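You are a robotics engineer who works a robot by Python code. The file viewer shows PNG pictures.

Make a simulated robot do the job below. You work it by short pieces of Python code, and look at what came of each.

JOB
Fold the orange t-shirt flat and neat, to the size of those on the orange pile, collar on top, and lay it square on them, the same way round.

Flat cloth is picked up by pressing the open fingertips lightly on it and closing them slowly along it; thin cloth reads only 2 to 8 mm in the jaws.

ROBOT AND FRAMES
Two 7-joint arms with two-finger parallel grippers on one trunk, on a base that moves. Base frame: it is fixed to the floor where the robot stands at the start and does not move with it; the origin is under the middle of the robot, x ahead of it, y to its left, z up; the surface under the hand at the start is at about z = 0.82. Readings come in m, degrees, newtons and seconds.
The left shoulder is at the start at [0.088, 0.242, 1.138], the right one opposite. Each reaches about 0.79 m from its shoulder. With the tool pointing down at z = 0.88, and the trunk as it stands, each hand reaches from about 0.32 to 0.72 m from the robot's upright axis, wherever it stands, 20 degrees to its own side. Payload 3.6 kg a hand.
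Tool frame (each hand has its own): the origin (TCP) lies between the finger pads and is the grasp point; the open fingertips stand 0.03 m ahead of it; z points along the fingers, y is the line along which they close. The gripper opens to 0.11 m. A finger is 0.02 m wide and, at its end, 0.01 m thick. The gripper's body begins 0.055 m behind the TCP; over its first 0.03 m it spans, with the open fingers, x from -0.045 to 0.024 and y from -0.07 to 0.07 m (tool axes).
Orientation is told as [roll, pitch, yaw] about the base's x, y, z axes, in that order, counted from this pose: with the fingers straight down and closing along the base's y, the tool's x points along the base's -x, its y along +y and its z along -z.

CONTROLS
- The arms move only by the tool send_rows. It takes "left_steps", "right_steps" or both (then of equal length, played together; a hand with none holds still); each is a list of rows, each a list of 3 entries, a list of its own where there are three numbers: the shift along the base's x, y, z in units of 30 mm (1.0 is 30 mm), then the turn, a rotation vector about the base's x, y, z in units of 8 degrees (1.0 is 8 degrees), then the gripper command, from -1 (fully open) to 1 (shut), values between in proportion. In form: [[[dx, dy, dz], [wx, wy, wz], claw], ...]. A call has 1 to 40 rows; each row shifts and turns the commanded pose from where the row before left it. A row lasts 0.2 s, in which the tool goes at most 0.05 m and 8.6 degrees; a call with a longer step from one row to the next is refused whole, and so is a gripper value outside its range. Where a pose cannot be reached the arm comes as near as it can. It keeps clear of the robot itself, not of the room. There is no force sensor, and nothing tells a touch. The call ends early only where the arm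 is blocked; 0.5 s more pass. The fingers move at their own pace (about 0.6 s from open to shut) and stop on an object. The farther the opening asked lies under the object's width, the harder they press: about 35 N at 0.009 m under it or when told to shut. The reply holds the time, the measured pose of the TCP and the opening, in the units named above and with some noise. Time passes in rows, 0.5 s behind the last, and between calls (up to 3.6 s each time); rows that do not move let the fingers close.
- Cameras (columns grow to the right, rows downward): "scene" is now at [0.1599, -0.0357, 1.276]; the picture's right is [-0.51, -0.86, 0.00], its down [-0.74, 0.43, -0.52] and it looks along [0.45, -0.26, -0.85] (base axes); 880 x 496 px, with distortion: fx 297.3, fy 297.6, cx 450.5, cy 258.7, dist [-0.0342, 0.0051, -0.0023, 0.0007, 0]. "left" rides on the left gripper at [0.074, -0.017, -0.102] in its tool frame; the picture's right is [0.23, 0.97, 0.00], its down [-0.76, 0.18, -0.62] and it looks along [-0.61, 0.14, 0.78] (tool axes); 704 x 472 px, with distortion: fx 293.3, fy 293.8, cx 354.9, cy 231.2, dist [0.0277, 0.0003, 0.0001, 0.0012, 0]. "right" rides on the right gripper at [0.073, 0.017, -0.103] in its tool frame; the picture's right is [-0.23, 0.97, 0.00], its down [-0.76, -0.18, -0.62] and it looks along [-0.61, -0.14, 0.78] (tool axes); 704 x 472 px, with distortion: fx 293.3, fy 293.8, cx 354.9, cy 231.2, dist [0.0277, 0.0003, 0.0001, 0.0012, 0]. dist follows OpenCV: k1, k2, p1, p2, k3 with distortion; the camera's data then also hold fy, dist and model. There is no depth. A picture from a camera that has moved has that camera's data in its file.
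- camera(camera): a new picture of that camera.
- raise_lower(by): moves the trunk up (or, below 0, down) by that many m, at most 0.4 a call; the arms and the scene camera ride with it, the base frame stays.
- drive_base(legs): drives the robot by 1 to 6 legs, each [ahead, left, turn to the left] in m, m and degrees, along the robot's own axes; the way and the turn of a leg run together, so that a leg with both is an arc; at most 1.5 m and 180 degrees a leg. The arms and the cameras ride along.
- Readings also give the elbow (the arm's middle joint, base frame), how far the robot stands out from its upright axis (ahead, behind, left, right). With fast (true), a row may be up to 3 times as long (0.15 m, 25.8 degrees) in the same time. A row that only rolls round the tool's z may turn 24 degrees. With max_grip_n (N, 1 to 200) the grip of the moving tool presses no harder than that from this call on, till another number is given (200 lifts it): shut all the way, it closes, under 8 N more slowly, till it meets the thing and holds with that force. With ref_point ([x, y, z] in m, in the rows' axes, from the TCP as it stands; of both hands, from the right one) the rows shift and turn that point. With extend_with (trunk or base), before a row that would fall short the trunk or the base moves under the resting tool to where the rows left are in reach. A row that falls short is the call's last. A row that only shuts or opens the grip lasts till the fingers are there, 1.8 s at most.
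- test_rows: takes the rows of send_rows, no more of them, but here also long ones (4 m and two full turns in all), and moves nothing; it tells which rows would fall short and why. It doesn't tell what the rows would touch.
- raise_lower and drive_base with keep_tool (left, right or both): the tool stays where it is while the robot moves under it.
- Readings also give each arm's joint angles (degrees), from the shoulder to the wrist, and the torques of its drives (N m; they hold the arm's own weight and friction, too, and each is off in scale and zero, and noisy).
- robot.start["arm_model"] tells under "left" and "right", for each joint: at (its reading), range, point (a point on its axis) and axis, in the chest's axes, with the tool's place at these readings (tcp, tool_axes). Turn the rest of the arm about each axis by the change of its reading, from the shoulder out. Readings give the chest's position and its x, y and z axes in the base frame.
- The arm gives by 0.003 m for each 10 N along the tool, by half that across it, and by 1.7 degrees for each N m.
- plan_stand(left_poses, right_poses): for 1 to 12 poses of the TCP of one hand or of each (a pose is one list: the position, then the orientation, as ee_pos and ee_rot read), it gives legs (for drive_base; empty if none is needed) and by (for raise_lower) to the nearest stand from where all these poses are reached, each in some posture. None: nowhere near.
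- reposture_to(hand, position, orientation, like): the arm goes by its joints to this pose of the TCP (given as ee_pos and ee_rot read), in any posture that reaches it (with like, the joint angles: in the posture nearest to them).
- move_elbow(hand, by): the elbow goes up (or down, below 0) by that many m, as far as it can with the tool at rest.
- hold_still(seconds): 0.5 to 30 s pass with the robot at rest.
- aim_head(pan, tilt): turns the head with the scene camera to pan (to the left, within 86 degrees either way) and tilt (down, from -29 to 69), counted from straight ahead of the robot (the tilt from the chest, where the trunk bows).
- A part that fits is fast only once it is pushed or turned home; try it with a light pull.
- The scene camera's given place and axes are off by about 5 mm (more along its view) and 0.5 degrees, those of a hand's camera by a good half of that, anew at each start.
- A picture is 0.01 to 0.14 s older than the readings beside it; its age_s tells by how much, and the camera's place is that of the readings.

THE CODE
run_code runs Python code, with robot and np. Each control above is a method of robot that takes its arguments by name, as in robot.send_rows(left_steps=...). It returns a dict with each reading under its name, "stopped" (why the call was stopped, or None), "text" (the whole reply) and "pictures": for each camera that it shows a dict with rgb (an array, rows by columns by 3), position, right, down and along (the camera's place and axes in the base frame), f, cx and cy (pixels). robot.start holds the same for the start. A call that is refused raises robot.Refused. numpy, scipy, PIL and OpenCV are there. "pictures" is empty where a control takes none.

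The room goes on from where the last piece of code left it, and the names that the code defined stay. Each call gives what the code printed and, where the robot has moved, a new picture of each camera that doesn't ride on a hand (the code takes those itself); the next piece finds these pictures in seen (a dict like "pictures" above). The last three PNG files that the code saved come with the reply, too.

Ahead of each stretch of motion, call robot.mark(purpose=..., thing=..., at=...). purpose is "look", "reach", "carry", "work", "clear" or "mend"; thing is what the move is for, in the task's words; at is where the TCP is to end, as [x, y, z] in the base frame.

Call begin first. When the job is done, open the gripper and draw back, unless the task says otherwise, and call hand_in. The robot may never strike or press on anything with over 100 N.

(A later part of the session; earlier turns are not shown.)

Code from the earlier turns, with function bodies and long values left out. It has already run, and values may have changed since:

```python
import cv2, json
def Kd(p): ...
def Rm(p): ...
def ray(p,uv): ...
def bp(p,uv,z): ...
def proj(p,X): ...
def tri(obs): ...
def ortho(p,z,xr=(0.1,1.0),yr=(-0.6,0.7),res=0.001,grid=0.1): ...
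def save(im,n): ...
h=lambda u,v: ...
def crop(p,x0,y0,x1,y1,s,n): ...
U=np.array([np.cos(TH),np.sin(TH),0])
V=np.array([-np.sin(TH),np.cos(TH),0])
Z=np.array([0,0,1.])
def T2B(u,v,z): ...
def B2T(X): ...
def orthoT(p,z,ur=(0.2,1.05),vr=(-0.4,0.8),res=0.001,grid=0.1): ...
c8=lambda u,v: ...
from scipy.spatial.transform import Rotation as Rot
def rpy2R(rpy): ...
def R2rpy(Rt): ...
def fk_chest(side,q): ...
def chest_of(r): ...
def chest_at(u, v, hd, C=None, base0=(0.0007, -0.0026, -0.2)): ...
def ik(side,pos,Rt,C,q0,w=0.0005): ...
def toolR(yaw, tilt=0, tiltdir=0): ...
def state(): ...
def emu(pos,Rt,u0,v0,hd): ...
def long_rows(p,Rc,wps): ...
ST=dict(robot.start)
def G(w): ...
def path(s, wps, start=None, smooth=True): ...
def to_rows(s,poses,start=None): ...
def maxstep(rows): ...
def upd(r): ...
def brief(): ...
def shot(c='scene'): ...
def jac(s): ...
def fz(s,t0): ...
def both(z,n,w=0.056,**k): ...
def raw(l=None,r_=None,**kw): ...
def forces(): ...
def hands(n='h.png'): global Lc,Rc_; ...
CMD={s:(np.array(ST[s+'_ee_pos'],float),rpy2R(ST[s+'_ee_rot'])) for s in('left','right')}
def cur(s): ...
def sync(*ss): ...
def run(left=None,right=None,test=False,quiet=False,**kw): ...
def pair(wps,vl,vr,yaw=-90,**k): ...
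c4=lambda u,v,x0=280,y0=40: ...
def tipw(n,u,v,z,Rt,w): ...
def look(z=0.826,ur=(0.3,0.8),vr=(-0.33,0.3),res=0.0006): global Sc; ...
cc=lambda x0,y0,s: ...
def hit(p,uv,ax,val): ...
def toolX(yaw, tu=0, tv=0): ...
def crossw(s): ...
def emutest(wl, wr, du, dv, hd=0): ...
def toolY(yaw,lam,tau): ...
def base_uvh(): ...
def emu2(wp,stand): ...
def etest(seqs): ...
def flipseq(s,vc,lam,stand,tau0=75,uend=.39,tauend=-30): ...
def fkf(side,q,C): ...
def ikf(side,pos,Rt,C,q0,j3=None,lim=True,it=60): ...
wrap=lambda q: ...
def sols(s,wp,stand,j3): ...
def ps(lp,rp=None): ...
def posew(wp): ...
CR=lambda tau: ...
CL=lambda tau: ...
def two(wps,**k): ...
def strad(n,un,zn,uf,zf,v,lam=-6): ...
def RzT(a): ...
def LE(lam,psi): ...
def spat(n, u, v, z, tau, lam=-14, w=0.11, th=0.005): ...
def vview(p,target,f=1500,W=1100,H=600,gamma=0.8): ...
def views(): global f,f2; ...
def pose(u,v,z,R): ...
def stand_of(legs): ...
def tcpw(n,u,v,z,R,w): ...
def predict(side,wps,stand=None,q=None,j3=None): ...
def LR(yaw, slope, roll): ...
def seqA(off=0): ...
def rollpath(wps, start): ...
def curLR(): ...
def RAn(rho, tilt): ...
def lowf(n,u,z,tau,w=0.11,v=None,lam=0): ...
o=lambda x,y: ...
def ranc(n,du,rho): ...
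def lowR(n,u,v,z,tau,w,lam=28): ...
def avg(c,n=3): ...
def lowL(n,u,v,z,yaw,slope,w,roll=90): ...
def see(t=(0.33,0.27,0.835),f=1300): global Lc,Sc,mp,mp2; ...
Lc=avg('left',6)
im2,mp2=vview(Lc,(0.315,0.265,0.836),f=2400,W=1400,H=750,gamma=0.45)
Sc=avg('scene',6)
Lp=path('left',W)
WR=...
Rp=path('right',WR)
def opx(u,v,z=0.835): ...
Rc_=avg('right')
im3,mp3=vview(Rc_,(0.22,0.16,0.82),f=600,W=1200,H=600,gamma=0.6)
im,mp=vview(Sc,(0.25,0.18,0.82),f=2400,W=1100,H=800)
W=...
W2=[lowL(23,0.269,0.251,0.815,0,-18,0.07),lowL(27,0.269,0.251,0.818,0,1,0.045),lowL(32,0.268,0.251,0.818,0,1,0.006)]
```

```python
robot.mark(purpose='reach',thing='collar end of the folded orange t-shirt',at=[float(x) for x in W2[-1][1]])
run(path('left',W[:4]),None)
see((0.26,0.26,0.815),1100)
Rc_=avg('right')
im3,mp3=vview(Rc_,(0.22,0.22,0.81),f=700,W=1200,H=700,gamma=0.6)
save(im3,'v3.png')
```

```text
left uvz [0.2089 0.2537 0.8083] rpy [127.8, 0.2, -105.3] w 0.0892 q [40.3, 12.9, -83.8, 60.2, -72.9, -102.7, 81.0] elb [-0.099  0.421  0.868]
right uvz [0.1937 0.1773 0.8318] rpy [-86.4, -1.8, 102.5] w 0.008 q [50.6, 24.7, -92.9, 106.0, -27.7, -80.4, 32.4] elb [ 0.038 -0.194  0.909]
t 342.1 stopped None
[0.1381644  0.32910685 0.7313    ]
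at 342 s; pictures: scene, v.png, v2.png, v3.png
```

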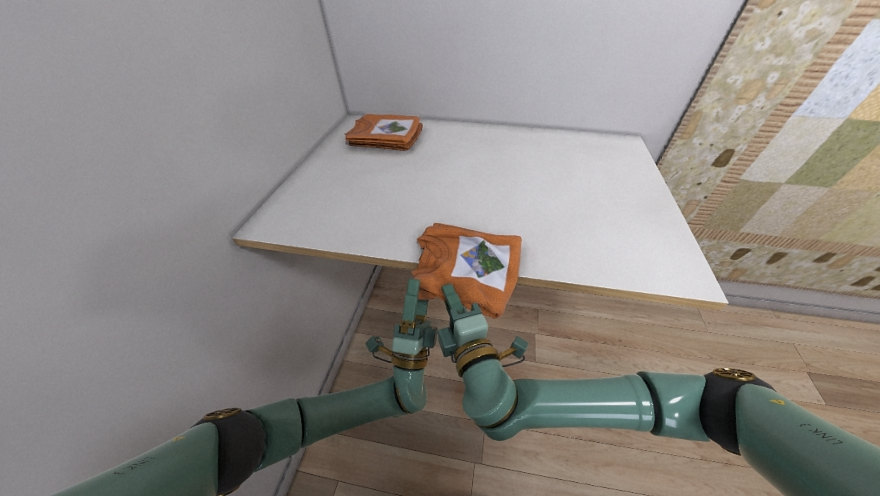

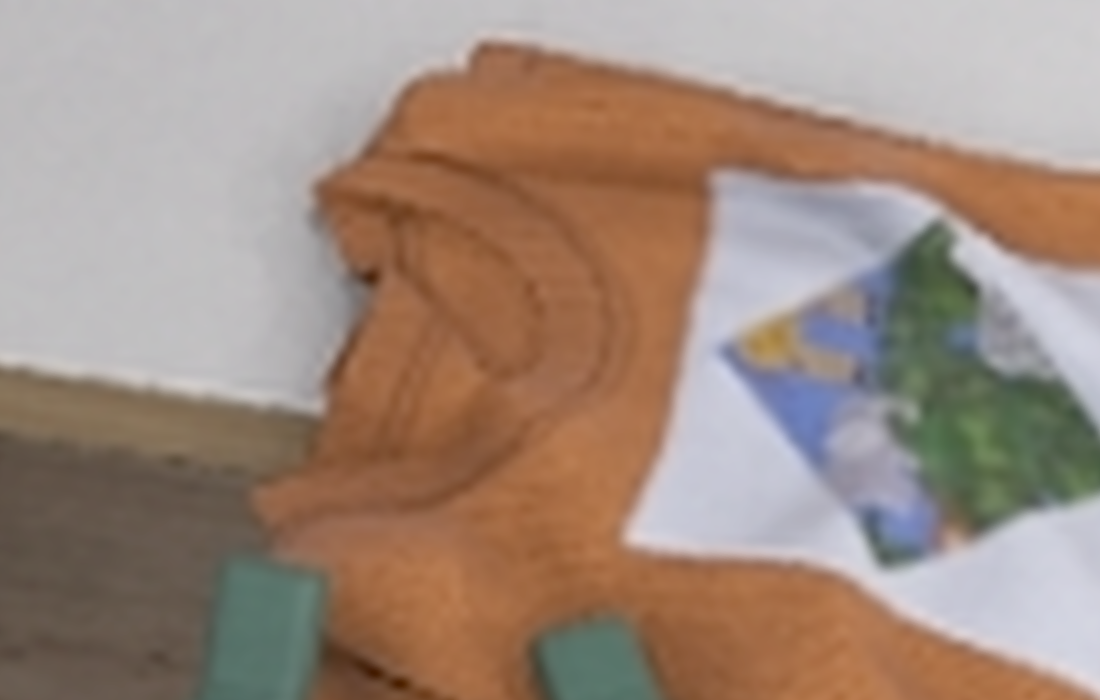

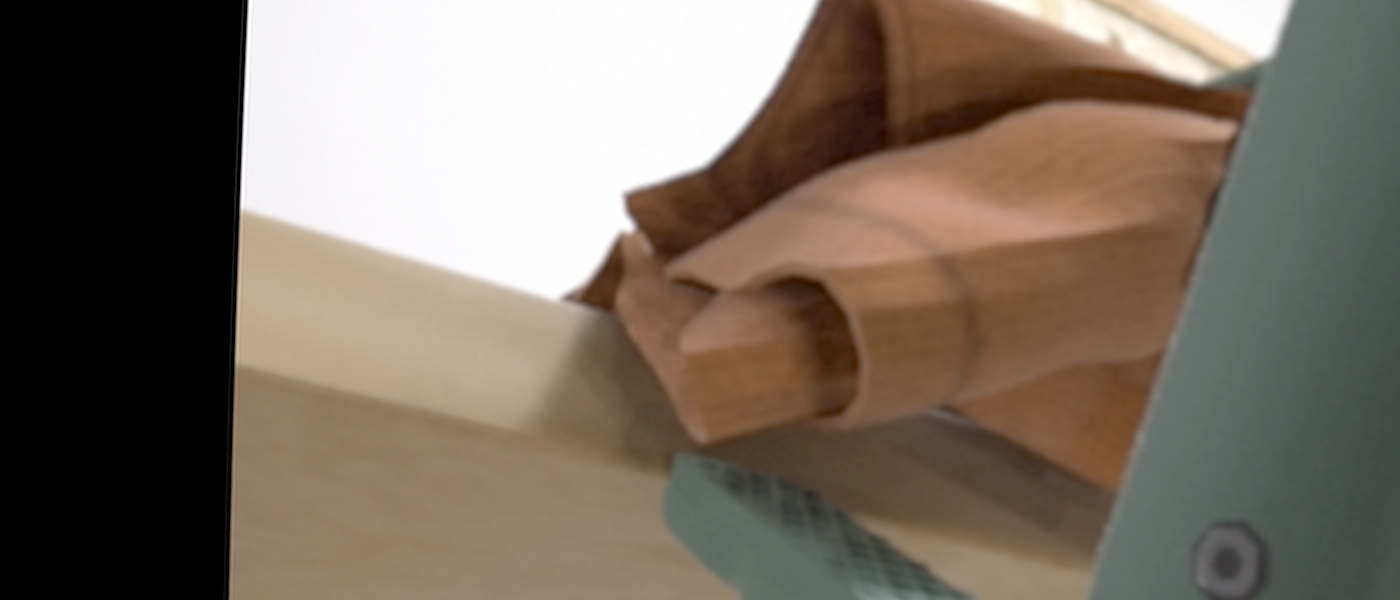

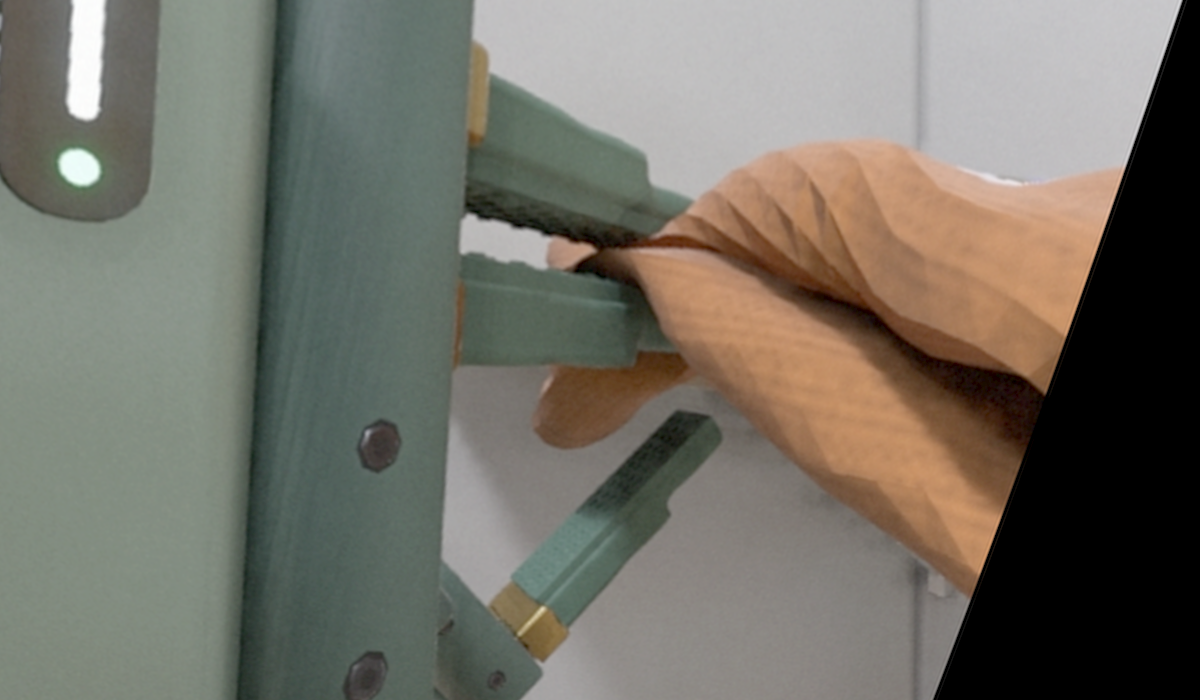

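```python
print(hit(Lc,mp2(240,210),2,0.82).round(4),hit(Lc,mp2(550,295),2,0.82).round(4),hit(Lc,mp2(240,365),2,0.796).round(4),hit(Lc,mp2(620,300),0,0.277).round(4),hit(Lc,mp2(860,370),0,0.216).round(4))
W2=[lowL(2,0.267,0.249,0.804,0,-38,0.09),lowL(6,0.269,0.248,0.815,0,-20,0.08),lowL(11,0.269,0.248,0.819,0,1,0.055),lowL(17,0.267,0.248,0.820,0,1,0.006),lowL(18,0.267,0.248,0.820,0,1,0.0)]
Lp=path('left',W2)
if run(Lp,None,test=True):
    run(Lp,None)
see((0.26,0.26,0.825),1100)
save(orthoT(Sc,0.835,(0.15,0.42),(0.03,0.34),0.0004,0.05),'os.png')
```

```text
[0.2776 0.3232 0.82  ] [0.2775 0.277  0.82  ] [0.2752 0.3186 0.796 ] [0.277  0.2652 0.8223] [0.216  0.2665 0.782 ]
{'left_steps': (0.0091, 5.56)} every row is in reach
left uvz [0.2367 0.2492 0.8207] rpy [89.0, 0.0, -105.5] w 0.0086 q [47.4, 25.9, -84.3, 97.3, -33.3, -76.4, 33.6] elb [-0.09   0.492  0.903]
right uvz [0.1931 0.177  0.8311] rpy [-86.2, -1.7, 102.4] w 0.0082 q [50.6, 24.7, -92.9, 106.0, -27.6, -80.4, 32.3] elb [ 0.038 -0.194  0.909]
t 346.0 stopped None
[0.13366836 0.32434181 0.8046    ]
at 346 s; pictures: scene, v.png, v2.png, os.png
```

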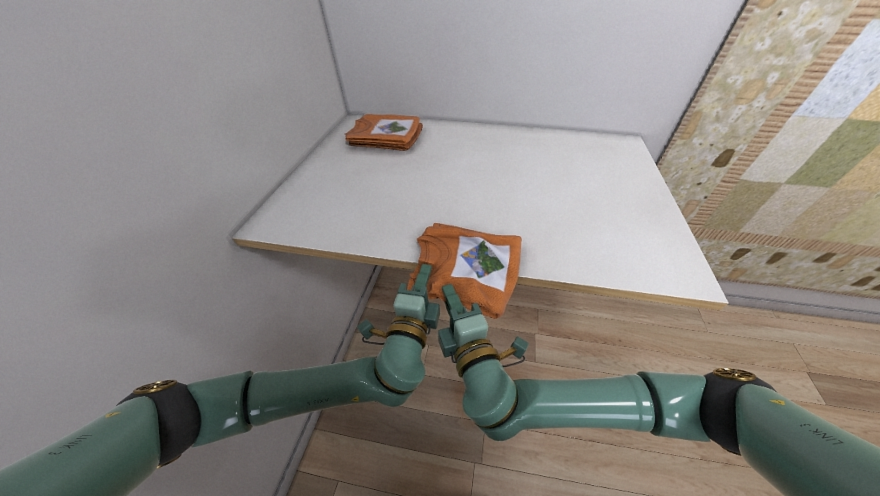

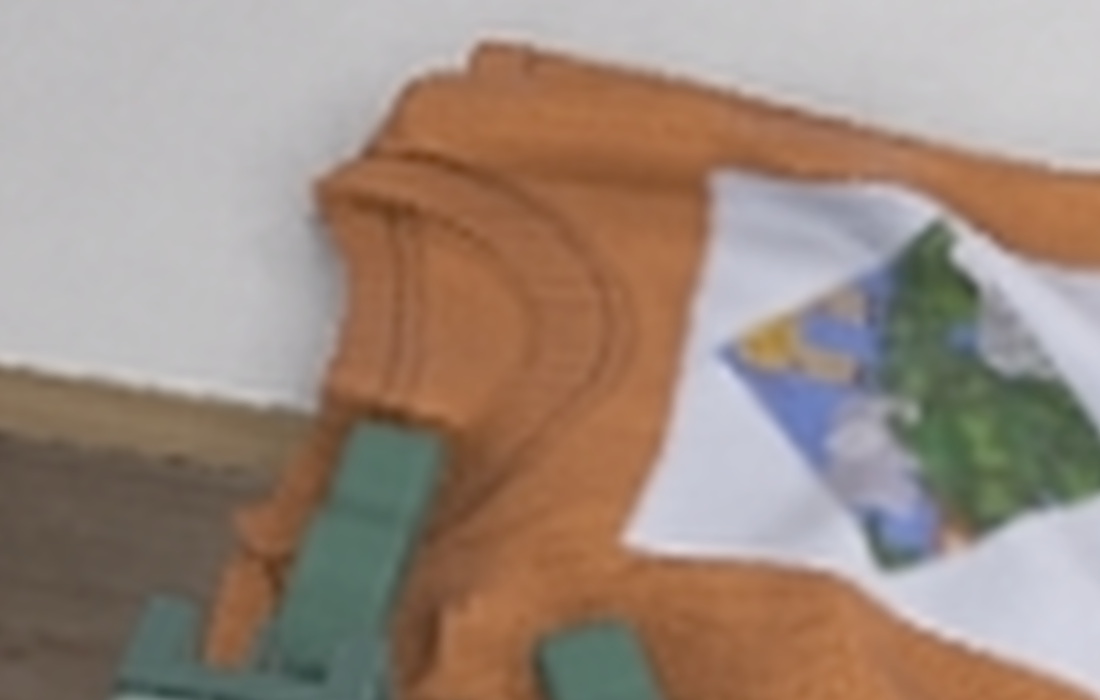

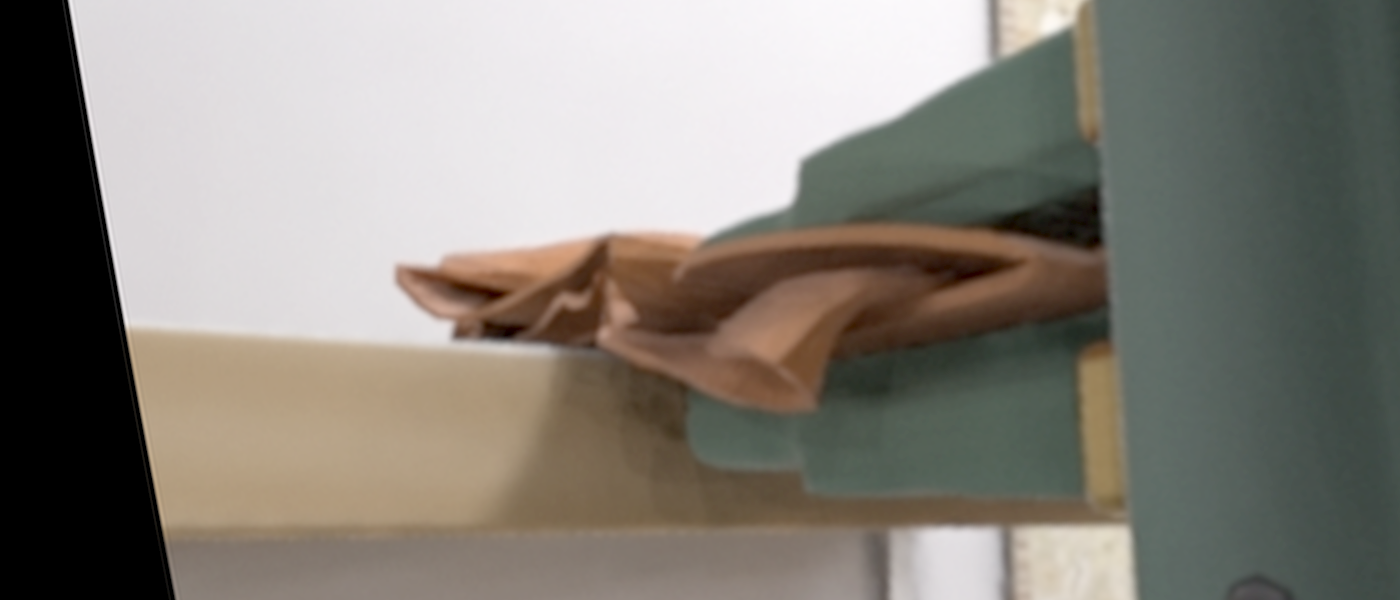

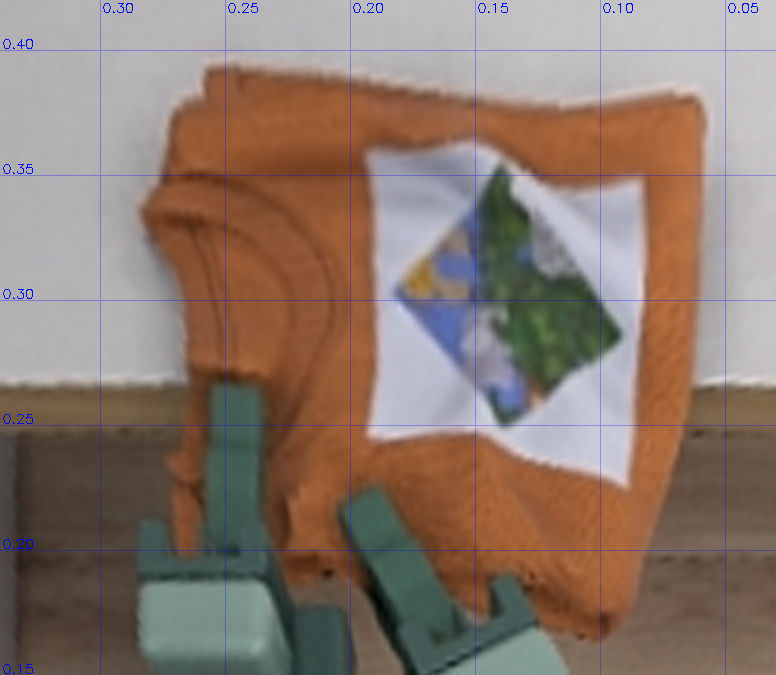

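```python
WR=[lowR(3,0.220,0.189,0.824,89,0.045),lowR(7,0.228,0.162,0.814,99,0.06),lowR(13,0.251,0.120,0.812,100,0.06),lowR(17,0.250,0.117,0.821,89,0.052)]
robot.mark(purpose='reach',thing='fold end of the folded orange t-shirt',at=[float(x) for x in lowR(0,0.248,0.117,0.822,89,0.0)[1]])
Rp=path('right',WR)
if run(None,Rp,test=True):
    run(None,Rp)
Sc=avg('scene');Rc_=avg('right')
im3,mp3=vview(Rc_,(0.24,0.09,0.825),f=600,W=1200,H=600,gamma=0.6)
save(im3,'v3.png')
save(orthoT(Sc,0.835,(0.15,0.42),(0.02,0.33),0.0004,0.05),'os.png')
print(B2T(Rc_['position']))
```

```text
{'right_steps': (0.0099, 3.64)} every row is in reach
left uvz [0.2365 0.2487 0.8204] rpy [89.0, 0.0, -105.5] w 0.0083 q [47.3, 25.8, -84.3, 97.2, -33.4, -76.4, 33.6] elb [-0.091  0.492  0.903]
right uvz [0.2236 0.1036 0.8476] rpy [-89.1, -0.5, 102.6] w 0.0523 q [54.1, 38.0, -93.9, 111.4, -33.2, -75.0, 37.4] elb [ 0.04  -0.26   0.944]
t 349.7 stopped None
[ 0.1669494 -0.0107516  0.831    ]
at 350 s; pictures: scene, v3.png, os.png
```

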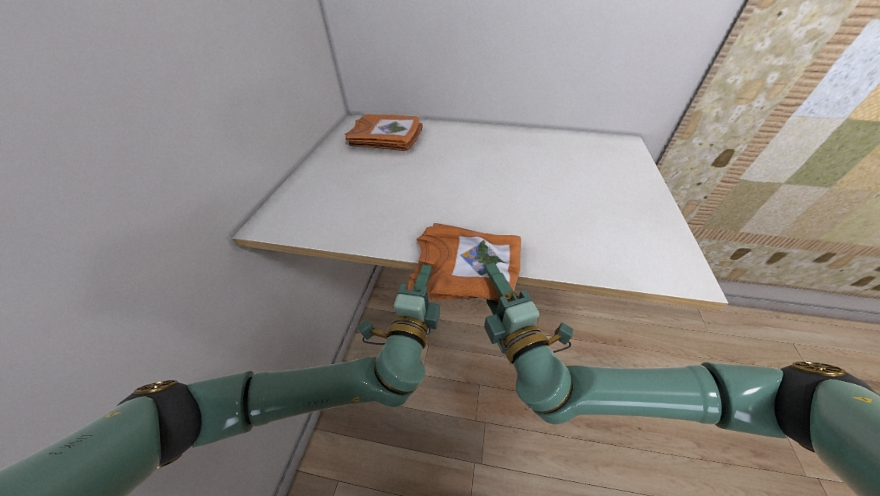

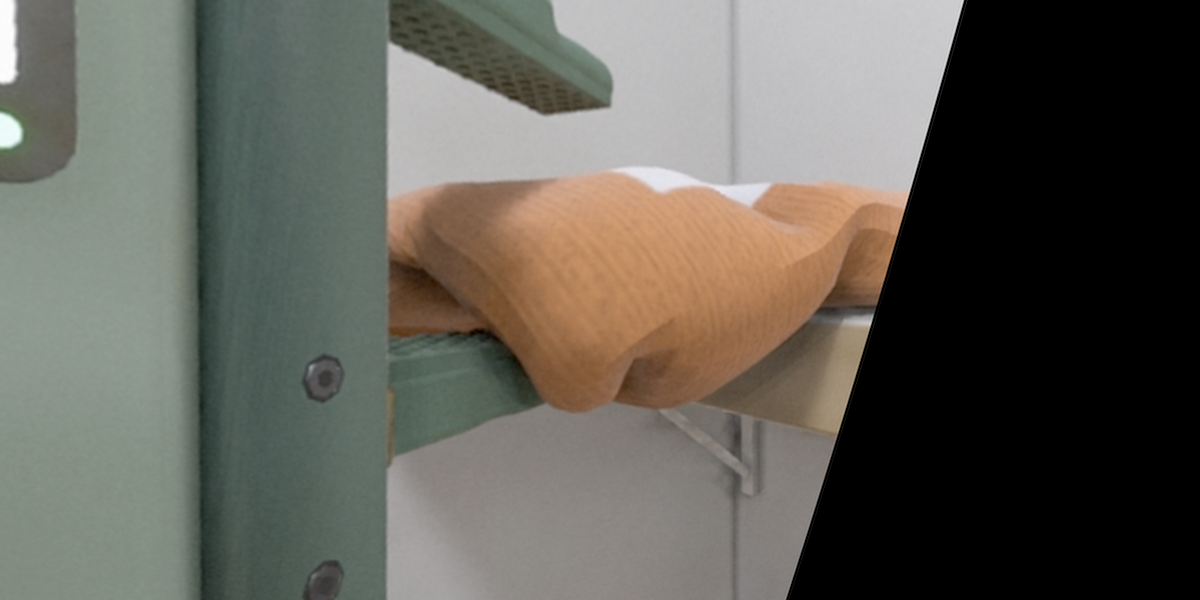

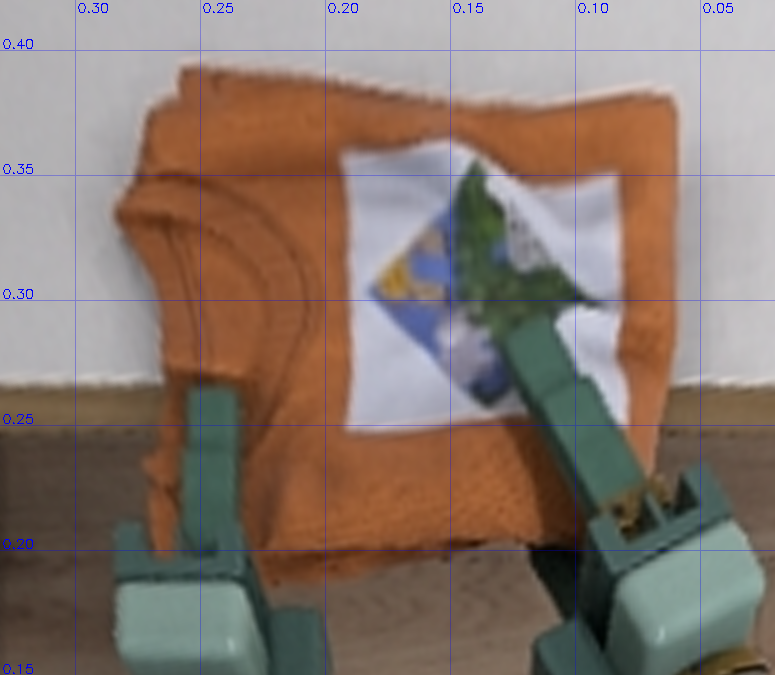

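```python
WR=[lowR(3,0.243,0.108,0.822,89,0.045),lowR(9,0.238,0.107,0.822,89,0.006),lowR(10,0.237,0.107,0.822,89,0.0)]
Rp=path('right',WR)
run(None,Rp)
Sc=avg('scene');Rc_=avg('right')
im3,mp3=vview(Rc_,(0.24,0.09,0.825),f=600,W=1200,H=600,gamma=0.6)
save(im3,'v3.png')
save(orthoT(Sc,0.835,(0.15,0.42),(0.02,0.33),0.0004,0.05),'os.png')
print(B2T(Rc_['position']))
```

```text
left uvz [0.2364 0.2488 0.8204] rpy [89.0, 0.0, -105.5] w 0.0083 q [47.3, 25.9, -84.3, 97.3, -33.3, -76.4, 33.6] elb [-0.091  0.492  0.903]
right uvz [0.2103 0.0936 0.8226] rpy [-89.0, -0.6, 102.6] w 0.0077 q [51.8, 38.4, -96.1, 109.5, -37.3, -76.2, 41.5] elb [ 0.031 -0.263  0.937]
t 352.0 stopped None
[ 0.15366911 -0.02052932  0.8061    ]
at 352 s; pictures: scene, v3.png, os.png
```

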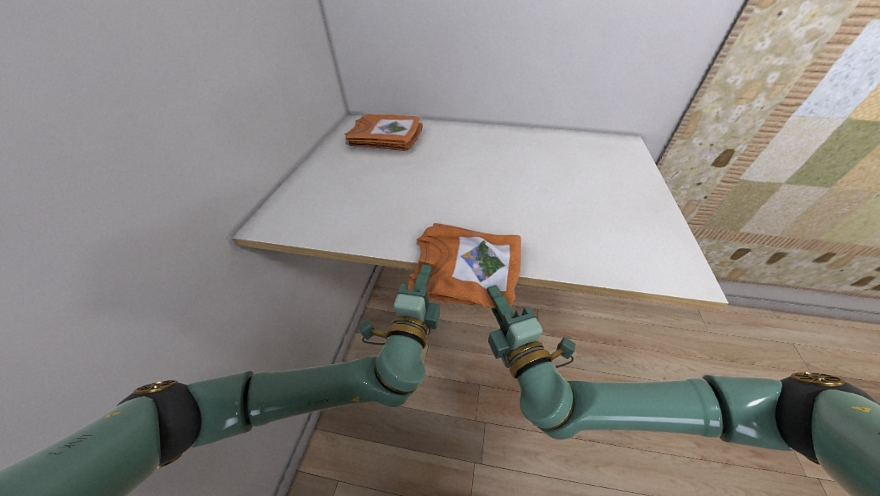

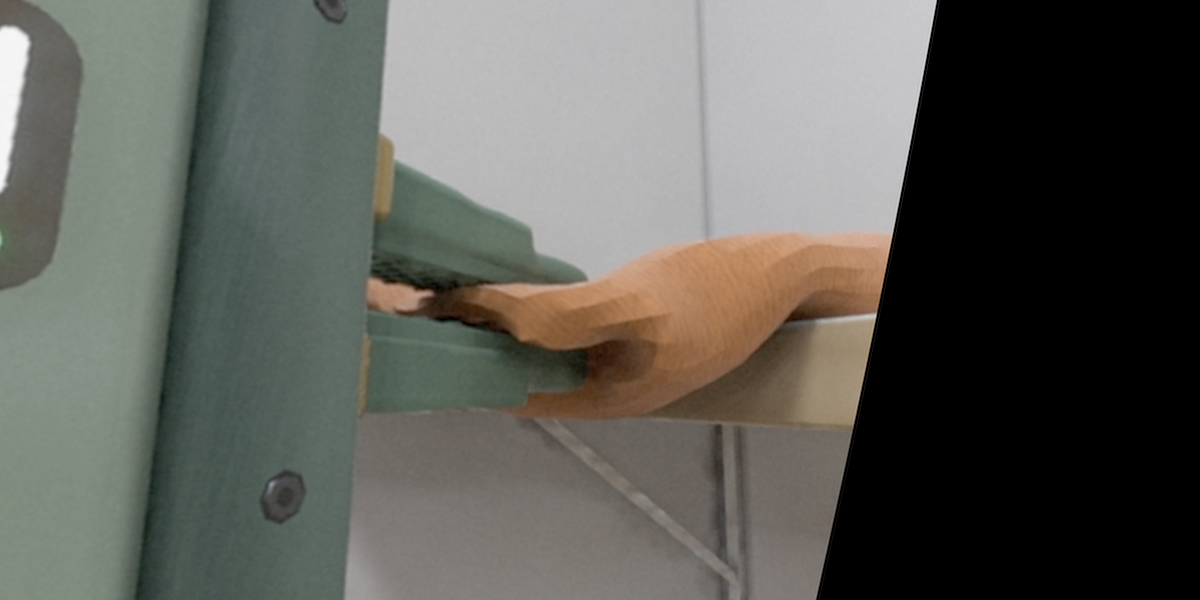

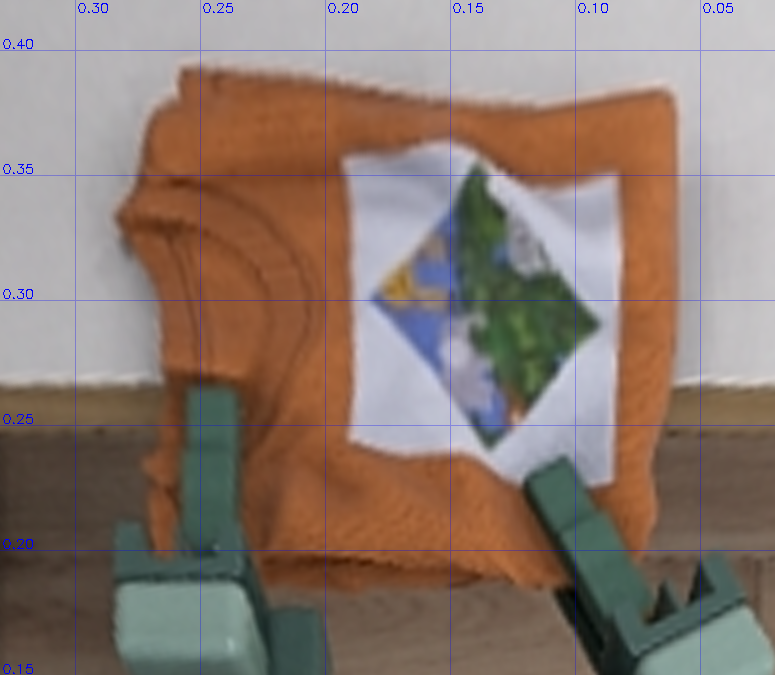

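```python
print(ST['text'] if 'text' in ST else ST.keys())
PL=B2T(CMD['left'][0]+0.03*CMD['left'][1][:,2]);PR=B2T(CMD['right'][0]+0.03*CMD['right'][1][:,2]);print(PL,PR)
```

```text
time: 352.0
left_ee_pos: [0.294, 0.1771, 0.8204]
left_ee_rot: [89.0, 0.0, -105.5]
left_width: 0.0083
left_joint angles: [47.3, 25.9, -84.3, 97.3, -33.3, -76.4, 33.6]
left_joint torques: [10.24, 0.98, 4.23, 5.3, -0.82, -0.12, 0.06]
left_elbow: [0.0432, 0.4981, 0.9031]
right_ee_pos: [0.2276, 0.0344, 0.8226]
right_ee_rot: [-89.0, -0.6, 102.6]
right_width: 0.0077
right_joint angles: [51.8, 38.4, -96.1, 109.5, -37.3, -76.2, 41.5]
right_joint torques: [10.45, 1.13, 5.45, 4.32, -1.25, -0.9, 0.05]
right_elbow: [-0.0399, -0.262, 0.9371]
right joints allow a turn about the tool's z of: [300.0, -260.0]
trunk travel left (down, up): [-0.254, 0.509]
robot x, y, heading: [-0.2578, 0.1755, -5.5]
stands out: [0.57, 0.31, 0.41, 0.47]
chest position: [-0.1858, 0.1676, 1.1414]
chest axes: [[0.9765, -0.098, -0.1917], [0.0998, 0.995, 0.0], [0.1908, -0.0192, 0.9814]]
head pan, tilt: [0.1, 48.0]
[0.267 0.248 0.82 ] [0.237 0.107 0.822]
at 352 s; pictures: none, as the robot has not moved
```

```python
GL=(CMD['left'][0].copy(),CMD['left'][1].copy());GR=(CMD['right'][0].copy(),CMD['right'][1].copy())
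TL=GL[0]+0.03*GL[1][:,2]
def pk(n,u,v,z,yaw=0,pitch=0,roll=0):
    # rigid pose of the pair: left tips at (u,v,z); yaw ccw, pitch = fingers down, roll = right hand up
    R=RzT(yaw)@Rot.from_rotvec(V*np.radians(pitch)).as_matrix()@Rot.from_rotvec(-U*np.radians(roll)).as_matrix()
    P=T2B(u,v,z)
    return (n,P+R@(GL[0]-TL),R@GL[1],0.0),(n,P+R@(GR[0]-TL),R@GR[1],0.0)
def tips(w): return B2T(w[1]+0.03*w[2][:,2])
poses=[pk(0,0.875,0.586,1.0,10,0,10),pk(0,0.875,0.586,0.97,10,0,10),pk(0,0.84,0.586,0.93,6,6,6),pk(0,0.774,0.586,0.878,2,16,0)]
for p in poses: print(tips(p[0]).round(3),tips(p[1]).round(3))
def shoulder(side,stand,dz=0):
    C_=chest_at(*stand);p,Rq,pts,axs=fkf(side,np.array(ST[side+'_joint angles']),C_);return B2T(pts[1])+[0,0,dz]
for stand in [(0.075,0.19,18),(0.085,0.19,12),(0.09,0.22,10),(0.095,0.25,6),(0.095,0.28,3),(0.1,0.3,0),(0.09,0.25,12)]:
    for dz in(0,-0.1):
        out=[]
        for i,side in enumerate(('left','right')):
            sh=shoulder(side,stand,dz)
            out.append([round(float(np.linalg.norm(tips(p[i])-0.22*B2T(p[i][2][:,2])-sh)),3) for p in poses])
        print(stand,dz,out,shoulder('left',stand).round(3))
```

```text
[0.875 0.586 1.   ] [0.87  0.444 1.026]
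[0.875 0.586 0.97 ] [0.87  0.444 0.996]
[0.84  0.586 0.93 ] [0.827 0.444 0.95 ]
[0.774 0.586 0.878] [0.751 0.444 0.888]
(0.075, 0.19, 18) 0 [[0.598, 0.605, 0.58, 0.534], [0.571, 0.577, 0.553, 0.519]] [0.084 0.447 1.138]
(0.075, 0.19, 18) -0.1 [[0.584, 0.586, 0.557, 0.506], [0.564, 0.564, 0.534, 0.491]] [0.084 0.447 1.138]
(0.085, 0.19, 12) 0 [[0.563, 0.571, 0.546, 0.502], [0.59, 0.595, 0.572, 0.538]] [0.121 0.445 1.138]
(0.085, 0.19, 12) -0.1 [[0.548, 0.551, 0.522, 0.472], [0.583, 0.583, 0.553, 0.51]] [0.121 0.445 1.138]
(0.09, 0.22, 10) 0 [[0.545, 0.553, 0.528, 0.483], [0.578, 0.583, 0.559, 0.523]] [0.135 0.473 1.138]
(0.09, 0.22, 10) -0.1 [[0.53, 0.532, 0.503, 0.452], [0.571, 0.571, 0.54, 0.494]] [0.135 0.473 1.138]
(0.095, 0.25, 6) 0 [[0.521, 0.529, 0.503, 0.458], [0.576, 0.581, 0.555, 0.516]] [0.158 0.5   1.138]
(0.095, 0.25, 6) -0.1 [[0.504, 0.507, 0.477, 0.425], [0.569, 0.569, 0.536, 0.488]] [0.158 0.5   1.138]
(0.095, 0.28, 3) 0 [[0.506, 0.515, 0.489, 0.442], [0.574, 0.58, 0.552, 0.511]] [0.171 0.526 1.138]
(0.095, 0.28, 3) -0.1 [[0.489, 0.492, 0.461, 0.408], [0.567, 0.567, 0.533, 0.482]] [0.171 0.526 1.138]
(0.1, 0.3, 0) 0 [[0.489, 0.498, 0.471, 0.425], [0.574, 0.579, 0.551, 0.508]] [0.188 0.542 1.138]
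(0.1, 0.3, 0) -0.1 [[0.471, 0.474, 0.442, 0.389], [0.567, 0.567, 0.532, 0.479]] [0.188 0.542 1.138]
(0.09, 0.25, 12) 0 [[0.55, 0.559, 0.532, 0.485], [0.553, 0.559, 0.533, 0.496]] [0.126 0.505 1.138]
(0.09, 0.25, 12) -0.1 [[0.535, 0.538, 0.507, 0.454], [0.546, 0.546, 0.513, 0.466]] [0.126 0.505 1.138]
at 352 s; pictures: none, as the robot has not moved
```

```python
lift=[pk(0,0.285,0.248,0.89,0,10,0),pk(0,0.34,0.255,0.97,2,4,4),pk(0,0.37,0.28,1.04,4,0,8)]
for stand in [(0.085,0.215,13),(0.08,0.2,15)]:
    print('stand',stand)
    for i,side in enumerate(('left','right')):
        q=predict(side,[p[i] for p in lift])
        p,Rq,pts,axs=fkf(side,q,chest_at(*stand));print('  after drive tips',B2T(p+0.03*Rq[:,2]).round(3),'elbow',B2T(pts[3]).round(3))
        seq=[p[i] for p in poses]+[(0,poses[-1][i][1]-0.10*poses[-1][i][2][:,2],poses[-1][i][2],0.03)]
        predict(side,seq,stand,q)
```

```text
stand (0.085, 0.215, 13)
left [0.256 0.248 0.896] [ 54.  27. -76. 110.  -5. -80.  14.] 0.0001 [-0.067  0.503  0.931]
left [0.31  0.254 0.973] [ 62.  23. -71. 105.  -2. -78.  13.] 0.0001 [-0.033  0.491  0.958]
left [0.34  0.278 1.041] [ 68.  23. -66. 103.   1. -76.  13.] 0.0001 [-0.015  0.495  0.985]
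  after drive tips [0.739 0.43  1.04 ] elbow [0.343 0.624 0.985]
left [0.845 0.581 1.001] [ 78.  19. -68.  53. -20. -31.  21.] 0.0001 [0.376 0.608 1.029]
left [0.845 0.581 0.971] [ 75.  17. -66.  49. -30. -29.  28.] 0.0001 [0.376 0.597 1.014]
left [0.81  0.583 0.934] [ 72.  26. -71.  62. -17. -30.  16.] 0.0001 [0.347 0.637 1.006]
left [0.745 0.585 0.887] [ 73.  38. -81.  79.   0. -35.   5.] 0.0 [0.306 0.688 1.017]
left [0.65  0.582 0.916] [ 69.  54. -80. 107.   5. -49.   9.] 0.0 [0.237 0.739 1.031]
right [0.23  0.093 0.902] [ 61.  44. -89. 124. -10. -74.  27.] 0.0 [ 0.053 -0.282  0.981]
right [0.29  0.099 0.987] [ 75.  45. -87. 122.   0. -66.  16.] 0.0 [ 0.083 -0.281  1.035]
right [0.324 0.123 1.064] [ 88.  41. -85. 117.  12. -63.   6.] 0.0002 [ 0.109 -0.261  1.082]
  after drive tips [0.727 0.288 1.062] elbow [ 0.508 -0.124  1.082]
right [0.846 0.426 1.029] [ 91.   3. -89.  48.  -3. -25.   2.] 0.0001 [0.523 0.082 1.084]
right [0.846 0.426 0.999] [ 87.   1. -86.  45. -12. -22.   5.] 0.0001 [0.516 0.088 1.062]
right [0.802 0.427 0.954] [ 81.   4. -85.  58.  -5. -38.   8.] 0.0 [0.511 0.07  1.031]
right [0.726 0.429 0.896] [ 69.   6. -80.  73.   0. -56.  15.] 0.0 [0.489 0.058 0.978]
right [0.643 0.379 0.922] [ 62.  16. -78. 103.   6. -77.  14.] 0.0 [ 0.477 -0.004  0.951]
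stand (0.08, 0.2, 15)
left [0.256 0.248 0.896] [ 54.  27. -76. 110.  -5. -80.  14.] 0.0001 [-0.067  0.503  0.931]
left [0.31  0.254 0.973] [ 62.  23. -71. 105.  -2. -78.  13.] 0.0001 [-0.033  0.491  0.958]
left [0.34  0.278 1.041] [ 68.  23. -66. 103.   1. -76.  13.] 0.0001 [-0.015  0.495  0.985]
  after drive tips [0.727 0.438 1.04 ] elbow [0.324 0.618 0.985]
left [0.845 0.581 1.001] [ 80.  14. -67.  44. -27. -25.  24.] 0.0 [0.372 0.58  1.036]
left [0.845 0.581 0.971] [ 77.  11. -64.  38. -42. -22.  33.] 0.0001 [0.373 0.564 1.022]
left [0.81  0.583 0.934] [ 74.  22. -71.  54. -21. -24.  17.] 0.0 [0.343 0.613 1.01 ]
left [0.745 0.585 0.887] [ 75.  35. -84.  74.  -1. -30.   6.] 0.0 [0.301 0.67  1.023]
left [0.65  0.582 0.916] [ 72.  52. -83. 103.   4. -45.   8.] 0.0 [0.229 0.725 1.038]
right [0.23  0.093 0.902] [ 61.  44. -89. 124. -10. -74.  27.] 0.0 [ 0.053 -0.282  0.981]
right [0.29  0.099 0.987] [ 75.  45. -87. 122.   0. -66.  16.] 0.0 [ 0.083 -0.281  1.035]
right [0.324 0.123 1.064] [ 88.  41. -85. 117.  12. -63.   6.] 0.0002 [ 0.109 -0.261  1.082]
  after drive tips [0.719 0.295 1.062] elbow [ 0.515 -0.124  1.082]
right [0.846 0.426 1.029] [ 91.   3. -89.  46.  -3. -24.   2.] 0.0001 [0.523 0.082 1.085]
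right [0.846 0.426 0.999] [ 87.   1. -86.  43. -13. -22.   5.] 0.0001 [0.516 0.089 1.064]
right [0.802 0.427 0.954] [ 81.   4. -84.  56.  -5. -38.   8.] 0.0 [0.512 0.071 1.032]
right [0.726 0.429 0.896] [ 70.   6. -80.  71.   0. -57.  15.] 0.0 [0.49  0.058 0.98 ]
right [0.643 0.379 0.922] [ 62.  16. -77. 101.   6. -78.  15.] 0.0 [ 0.48  -0.004  0.952]
at 352 s; pictures: none, as the robot has not moved
```

```python
stand=(0.08,0.2,15)
for j3 in(-50,-40,-30,-20):
    print('j3',j3)
    q=predict('left',[lift[-1][0]],j3=j3)
    p,Rq,pts,axs=fkf('left',q,chest_at(*stand));print('  after drive elbow',B2T(pts[3]).round(3))
    seq=[p[0] for p in poses]+[(0,poses[-1][0][1]-0.10*poses[-1][0][2][:,2],poses[-1][0][2],0.03)]
    predict('left',seq,stand,q,j3=j3)
print('free after start at -30')
q=predict('left',[lift[-1][0]],j3=-30)
predict('left',seq,stand,q)
```

```text
j3 -50
left [0.34  0.278 1.041] [ 56.  16. -50. 103.  -4. -69.  -5.] 0.0 [-0.036  0.457  0.933]
  after drive elbow [0.307 0.578 0.933]
left [0.845 0.581 1.001] [ 74.  11. -50.  44. -28. -20.   6.] 0.0001 [0.369 0.565 1.015]
left [0.845 0.581 0.971] [ 73.   9. -50.  38. -46. -18.  21.] 0.0001 [0.371 0.554 1.008]
left [0.81  0.583 0.934] [ 66.  17. -50.  54. -14. -20. -12.] 0.0 [0.335 0.592 0.977]
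left [0.745 0.585 0.887] [ 57.  28. -50.  74.  15. -30. -37.] 0.0001 [0.28  0.637 0.953]
left [0.65  0.582 0.916] [ 48.  45. -50. 103.  14. -44. -22.] 0.0 [0.204 0.694 0.961]
j3 -40
left [0.34  0.278 1.041] [ 49.   9. -40. 103.  -7. -64. -18.] 0.0 [-0.05   0.421  0.905]
  after drive elbow [0.295 0.541 0.905]
left [0.845 0.581 1.001] [ 72.   8. -40.  44. -27. -18.  -6.] 0.0001 [0.369 0.554 1.004]
left [0.845 0.581 0.971] [ 71.   6. -40.  38. -47. -15.  12.] 0.0001 [0.37  0.545 1.   ]
left [0.81  0.583 0.934] [ 63.  14. -40.  54.  -8. -18. -28.] 0.0 [0.334 0.578 0.964]
left [0.745 0.585 0.887] [ 52.  24. -40.  74.  19. -31. -51.] 0.0 [0.277 0.618 0.934]
left [0.65  0.582 0.916] [ 42.  40. -40. 103.  18. -45. -33.] 0.0 [0.199 0.675 0.935]
j3 -30
left [0.34  0.278 1.041] [ 42.   0. -30. 103. -10. -58. -33.] 0.0 [-0.066  0.373  0.885]
  after drive elbow [0.284 0.492 0.885]
left [0.845 0.581 1.001] [ 69.   5. -30.  44. -24. -16. -21.] 0.0001 [0.369 0.541 0.996]
left [0.845 0.581 0.971] [ 69.   4. -30.  38. -46. -11.  -1.] 0.0002 [0.37  0.534 0.993]
left [0.81  0.583 0.934] [ 60.  10. -30.  54.   1. -18. -47.] 0.0 [0.333 0.561 0.953]
left [0.745 0.585 0.887] [ 49.  19. -30.  74.  24. -33. -64.] 0.0001 [0.276 0.595 0.917]
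left [0.65  0.582 0.916] [ 37.  34. -30. 103.  23. -46. -46.] 0.0001 [0.195 0.647 0.907]
j3 -20
left [0.34  0.278 1.041] [ 37. -10. -20. 103. -10. -52. -51.] 0.0001 [-0.08   0.317  0.877]
  after drive elbow [0.275 0.434 0.877]
left [0.845 0.581 1.001] [ 68.   2. -20.  44. -17. -14. -38.] 0.0001 [0.37  0.527 0.99 ]
left [0.845 0.581 0.971] [ 67.   1. -20.  38. -41.  -8. -18.] 0.0002 [0.37  0.522 0.988]
left [0.81  0.583 0.934] [ 58.   6. -20.  54.  10. -18. -67.] 0.0 [0.334 0.542 0.945]
left [0.745 0.585 0.887] [ 46.  13. -20.  74.  28. -35. -77.] 0.0 [0.277 0.568 0.903]
left [0.65  0.582 0.916] [ 32.  25. -20. 103.  27. -49. -60.] 0.0001 [0.195 0.611 0.881]
free after start at -30
left [0.34  0.278 1.041] [ 42.   0. -30. 103. -10. -58. -33.] 0.0 [-0.066  0.373  0.885]
left [0.845 0.581 1.001] [ 68.   3. -24.  44. -20. -14. -31.] 0.0 [0.369 0.533 0.992]
left [0.845 0.581 0.971] [ 67.  -1. -15.  38. -34.  -7. -31.] 0.0001 [0.371 0.516 0.987]
left [0.81  0.583 0.934] [ 62.  14. -39.  54.  -7. -18. -30.] 0.0 [0.334 0.577 0.963]
left [0.745 0.585 0.887] [ 59.  29. -53.  74.  13. -30. -33.] 0.0 [0.282 0.642 0.96 ]
left [0.65  0.582 0.916] [ 47.  43. -47. 103.  15. -44. -25.] 0.0 [0.203 0.689 0.954]
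at 352 s; pictures: none, as the robot has not moved
```

```python
def both(ws):
    return path('left',[w[0] for w in ws]),path('right',[w[1] for w in ws])
robot.mark(purpose='carry',thing='folded orange t-shirt to the orange pile',at=[float(x) for x in pk(0,0.774,0.586,0.878,2,25,0)[0][1]])
Lp,Rp=both([pk(6,0.272,0.248,0.865,0,3,0),pk(13,0.305,0.250,0.918,1,2,3)])
if run(Lp,Rp,test=True):
    run(Lp,Rp)
def see2(tl,tr,f=900):
    global Lc,Sc,Rc_,mp,mp2,mp3
    Lc=avg('left');Sc=avg('scene');Rc_=avg('right')
    c=(np.array(tl)+np.array(tr))/2
    im,mp=vview(Sc,c,f=2200,W=1100,H=700);save(im,'v.png')
    im2,mp2=vview(Lc,tl,f=f,W=700,H=900,gamma=0.6)
    im3,mp3=vview(Rc_,tr,f=f*0.8,W=700,H=900,gamma=0.6)
    save(np.hstack([im2,im3]),'v2.png')
    print(B2T(Lc['position']).round(3),B2T(Rc_['position']).round(3))
see2((0.32,0.26,0.875),(0.30,0.09,0.875))
```

```text
{'left_steps': (0.0118, 0.66), 'right_steps': (0.0134, 0.66)} every row is in reach
left uvz [0.2746 0.2501 0.9196] rpy [86.8, -3.1, -104.3] w 0.0082 q [55.1, 26.0, -75.8, 107.1, -14.1, -78.0, 20.0] elb [-0.059  0.498  0.932]
right uvz [0.2512 0.0946 0.9304] rpy [-85.8, 1.2, 103.5] w 0.0077 q [65.9, 43.8, -90.9, 122.8, -13.8, -73.0, 24.7] elb [ 0.066 -0.282  0.996]
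t 355.1 stopped None
[0.17  0.322 0.903] [ 0.196 -0.021  0.922]
at 355 s; pictures: scene, v.png, v2.png
```

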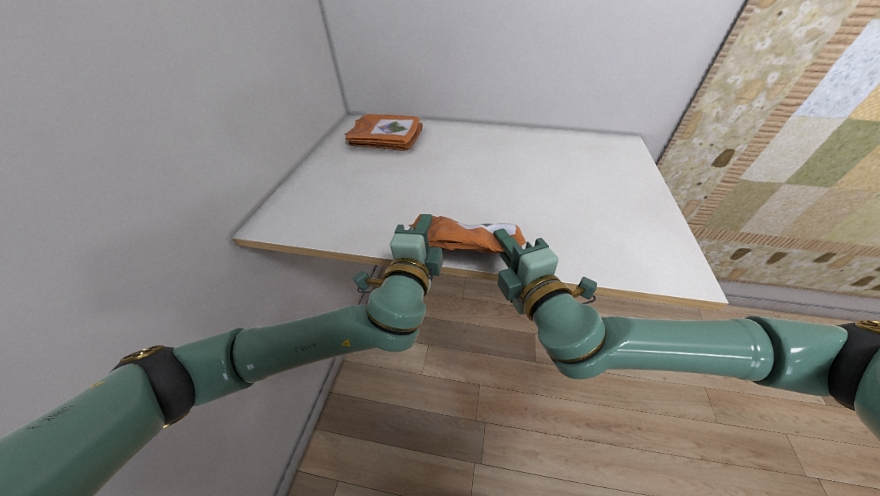

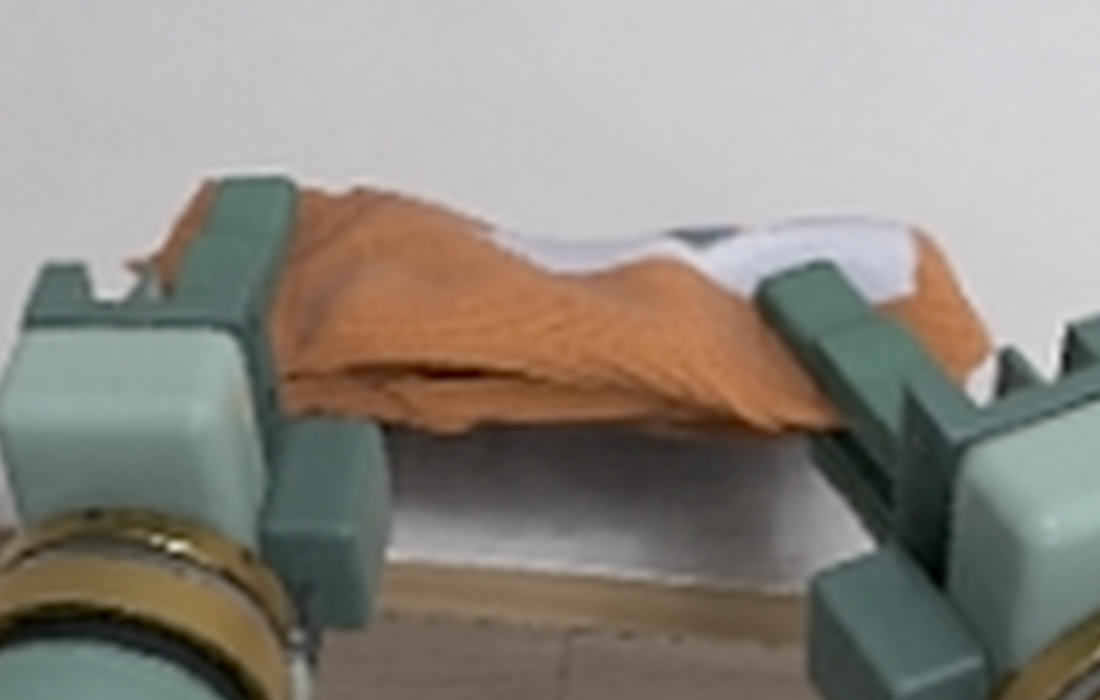

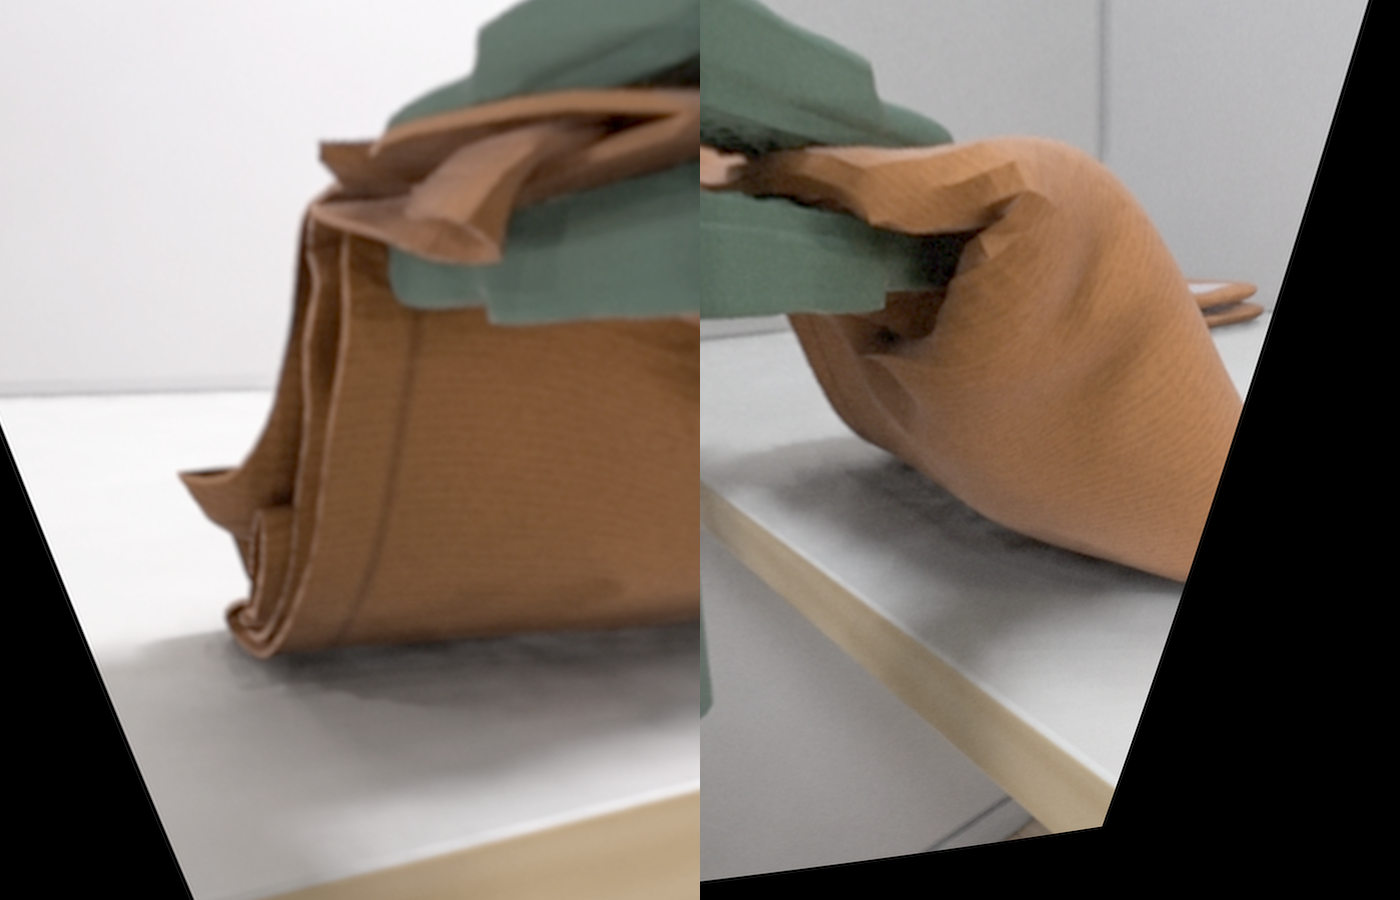

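```python
Lc=avg('left',6)
im2,mp2=vview(Lc,(0.335,0.265,0.85),f=2400,W=900,H=1100,gamma=0.5)
save(im2,'v2.png')
# side elevation on the hem plane
def elev(p,v,ur,zr,res=0.0002,gamma=0.55):
    us=np.arange(ur[1],ur[0],-res);zs=np.arange(zr[1],zr[0],-res);Zs,Us=np.meshgrid(zs,us,indexing='ij')
    P=Us.ravel()[:,None]*U+v*V+Zs.ravel()[:,None]*Z
    uv=proj(p,P).astype(np.float32)
    im=cv2.remap(p['rgb'],uv[:,0].reshape(Zs.shape),uv[:,1].reshape(Zs.shape),cv2.INTER_CUBIC)
    im=np.ascontiguousarray((255*(im/255.)**gamma).astype(np.uint8))
    for u in np.arange(np.ceil(ur[0]/0.02)*0.02,ur[1],0.02):
        c=int((ur[1]-u)/res);cv2.line(im,(c,0),(c,12),(0,0,255),1);cv2.putText(im,'%.2f'%u,(c+2,22),0,0.45,(0,0,255),1)
    for z in np.arange(np.ceil(zr[0]/0.02)*0.02,zr[1],0.02):
        r=int((zr[1]-z)/res);cv2.line(im,(0,r),(12,r),(0,0,255),1);cv2.putText(im,'%.2f'%z,(14,r+4),0,0.45,(0,0,255),1)
    return im
save(elev(Lc,0.266,(0.24,0.44),(0.80,0.95)),'e.png')
```

```text
at 355 s; pictures: v2.png, e.png
```

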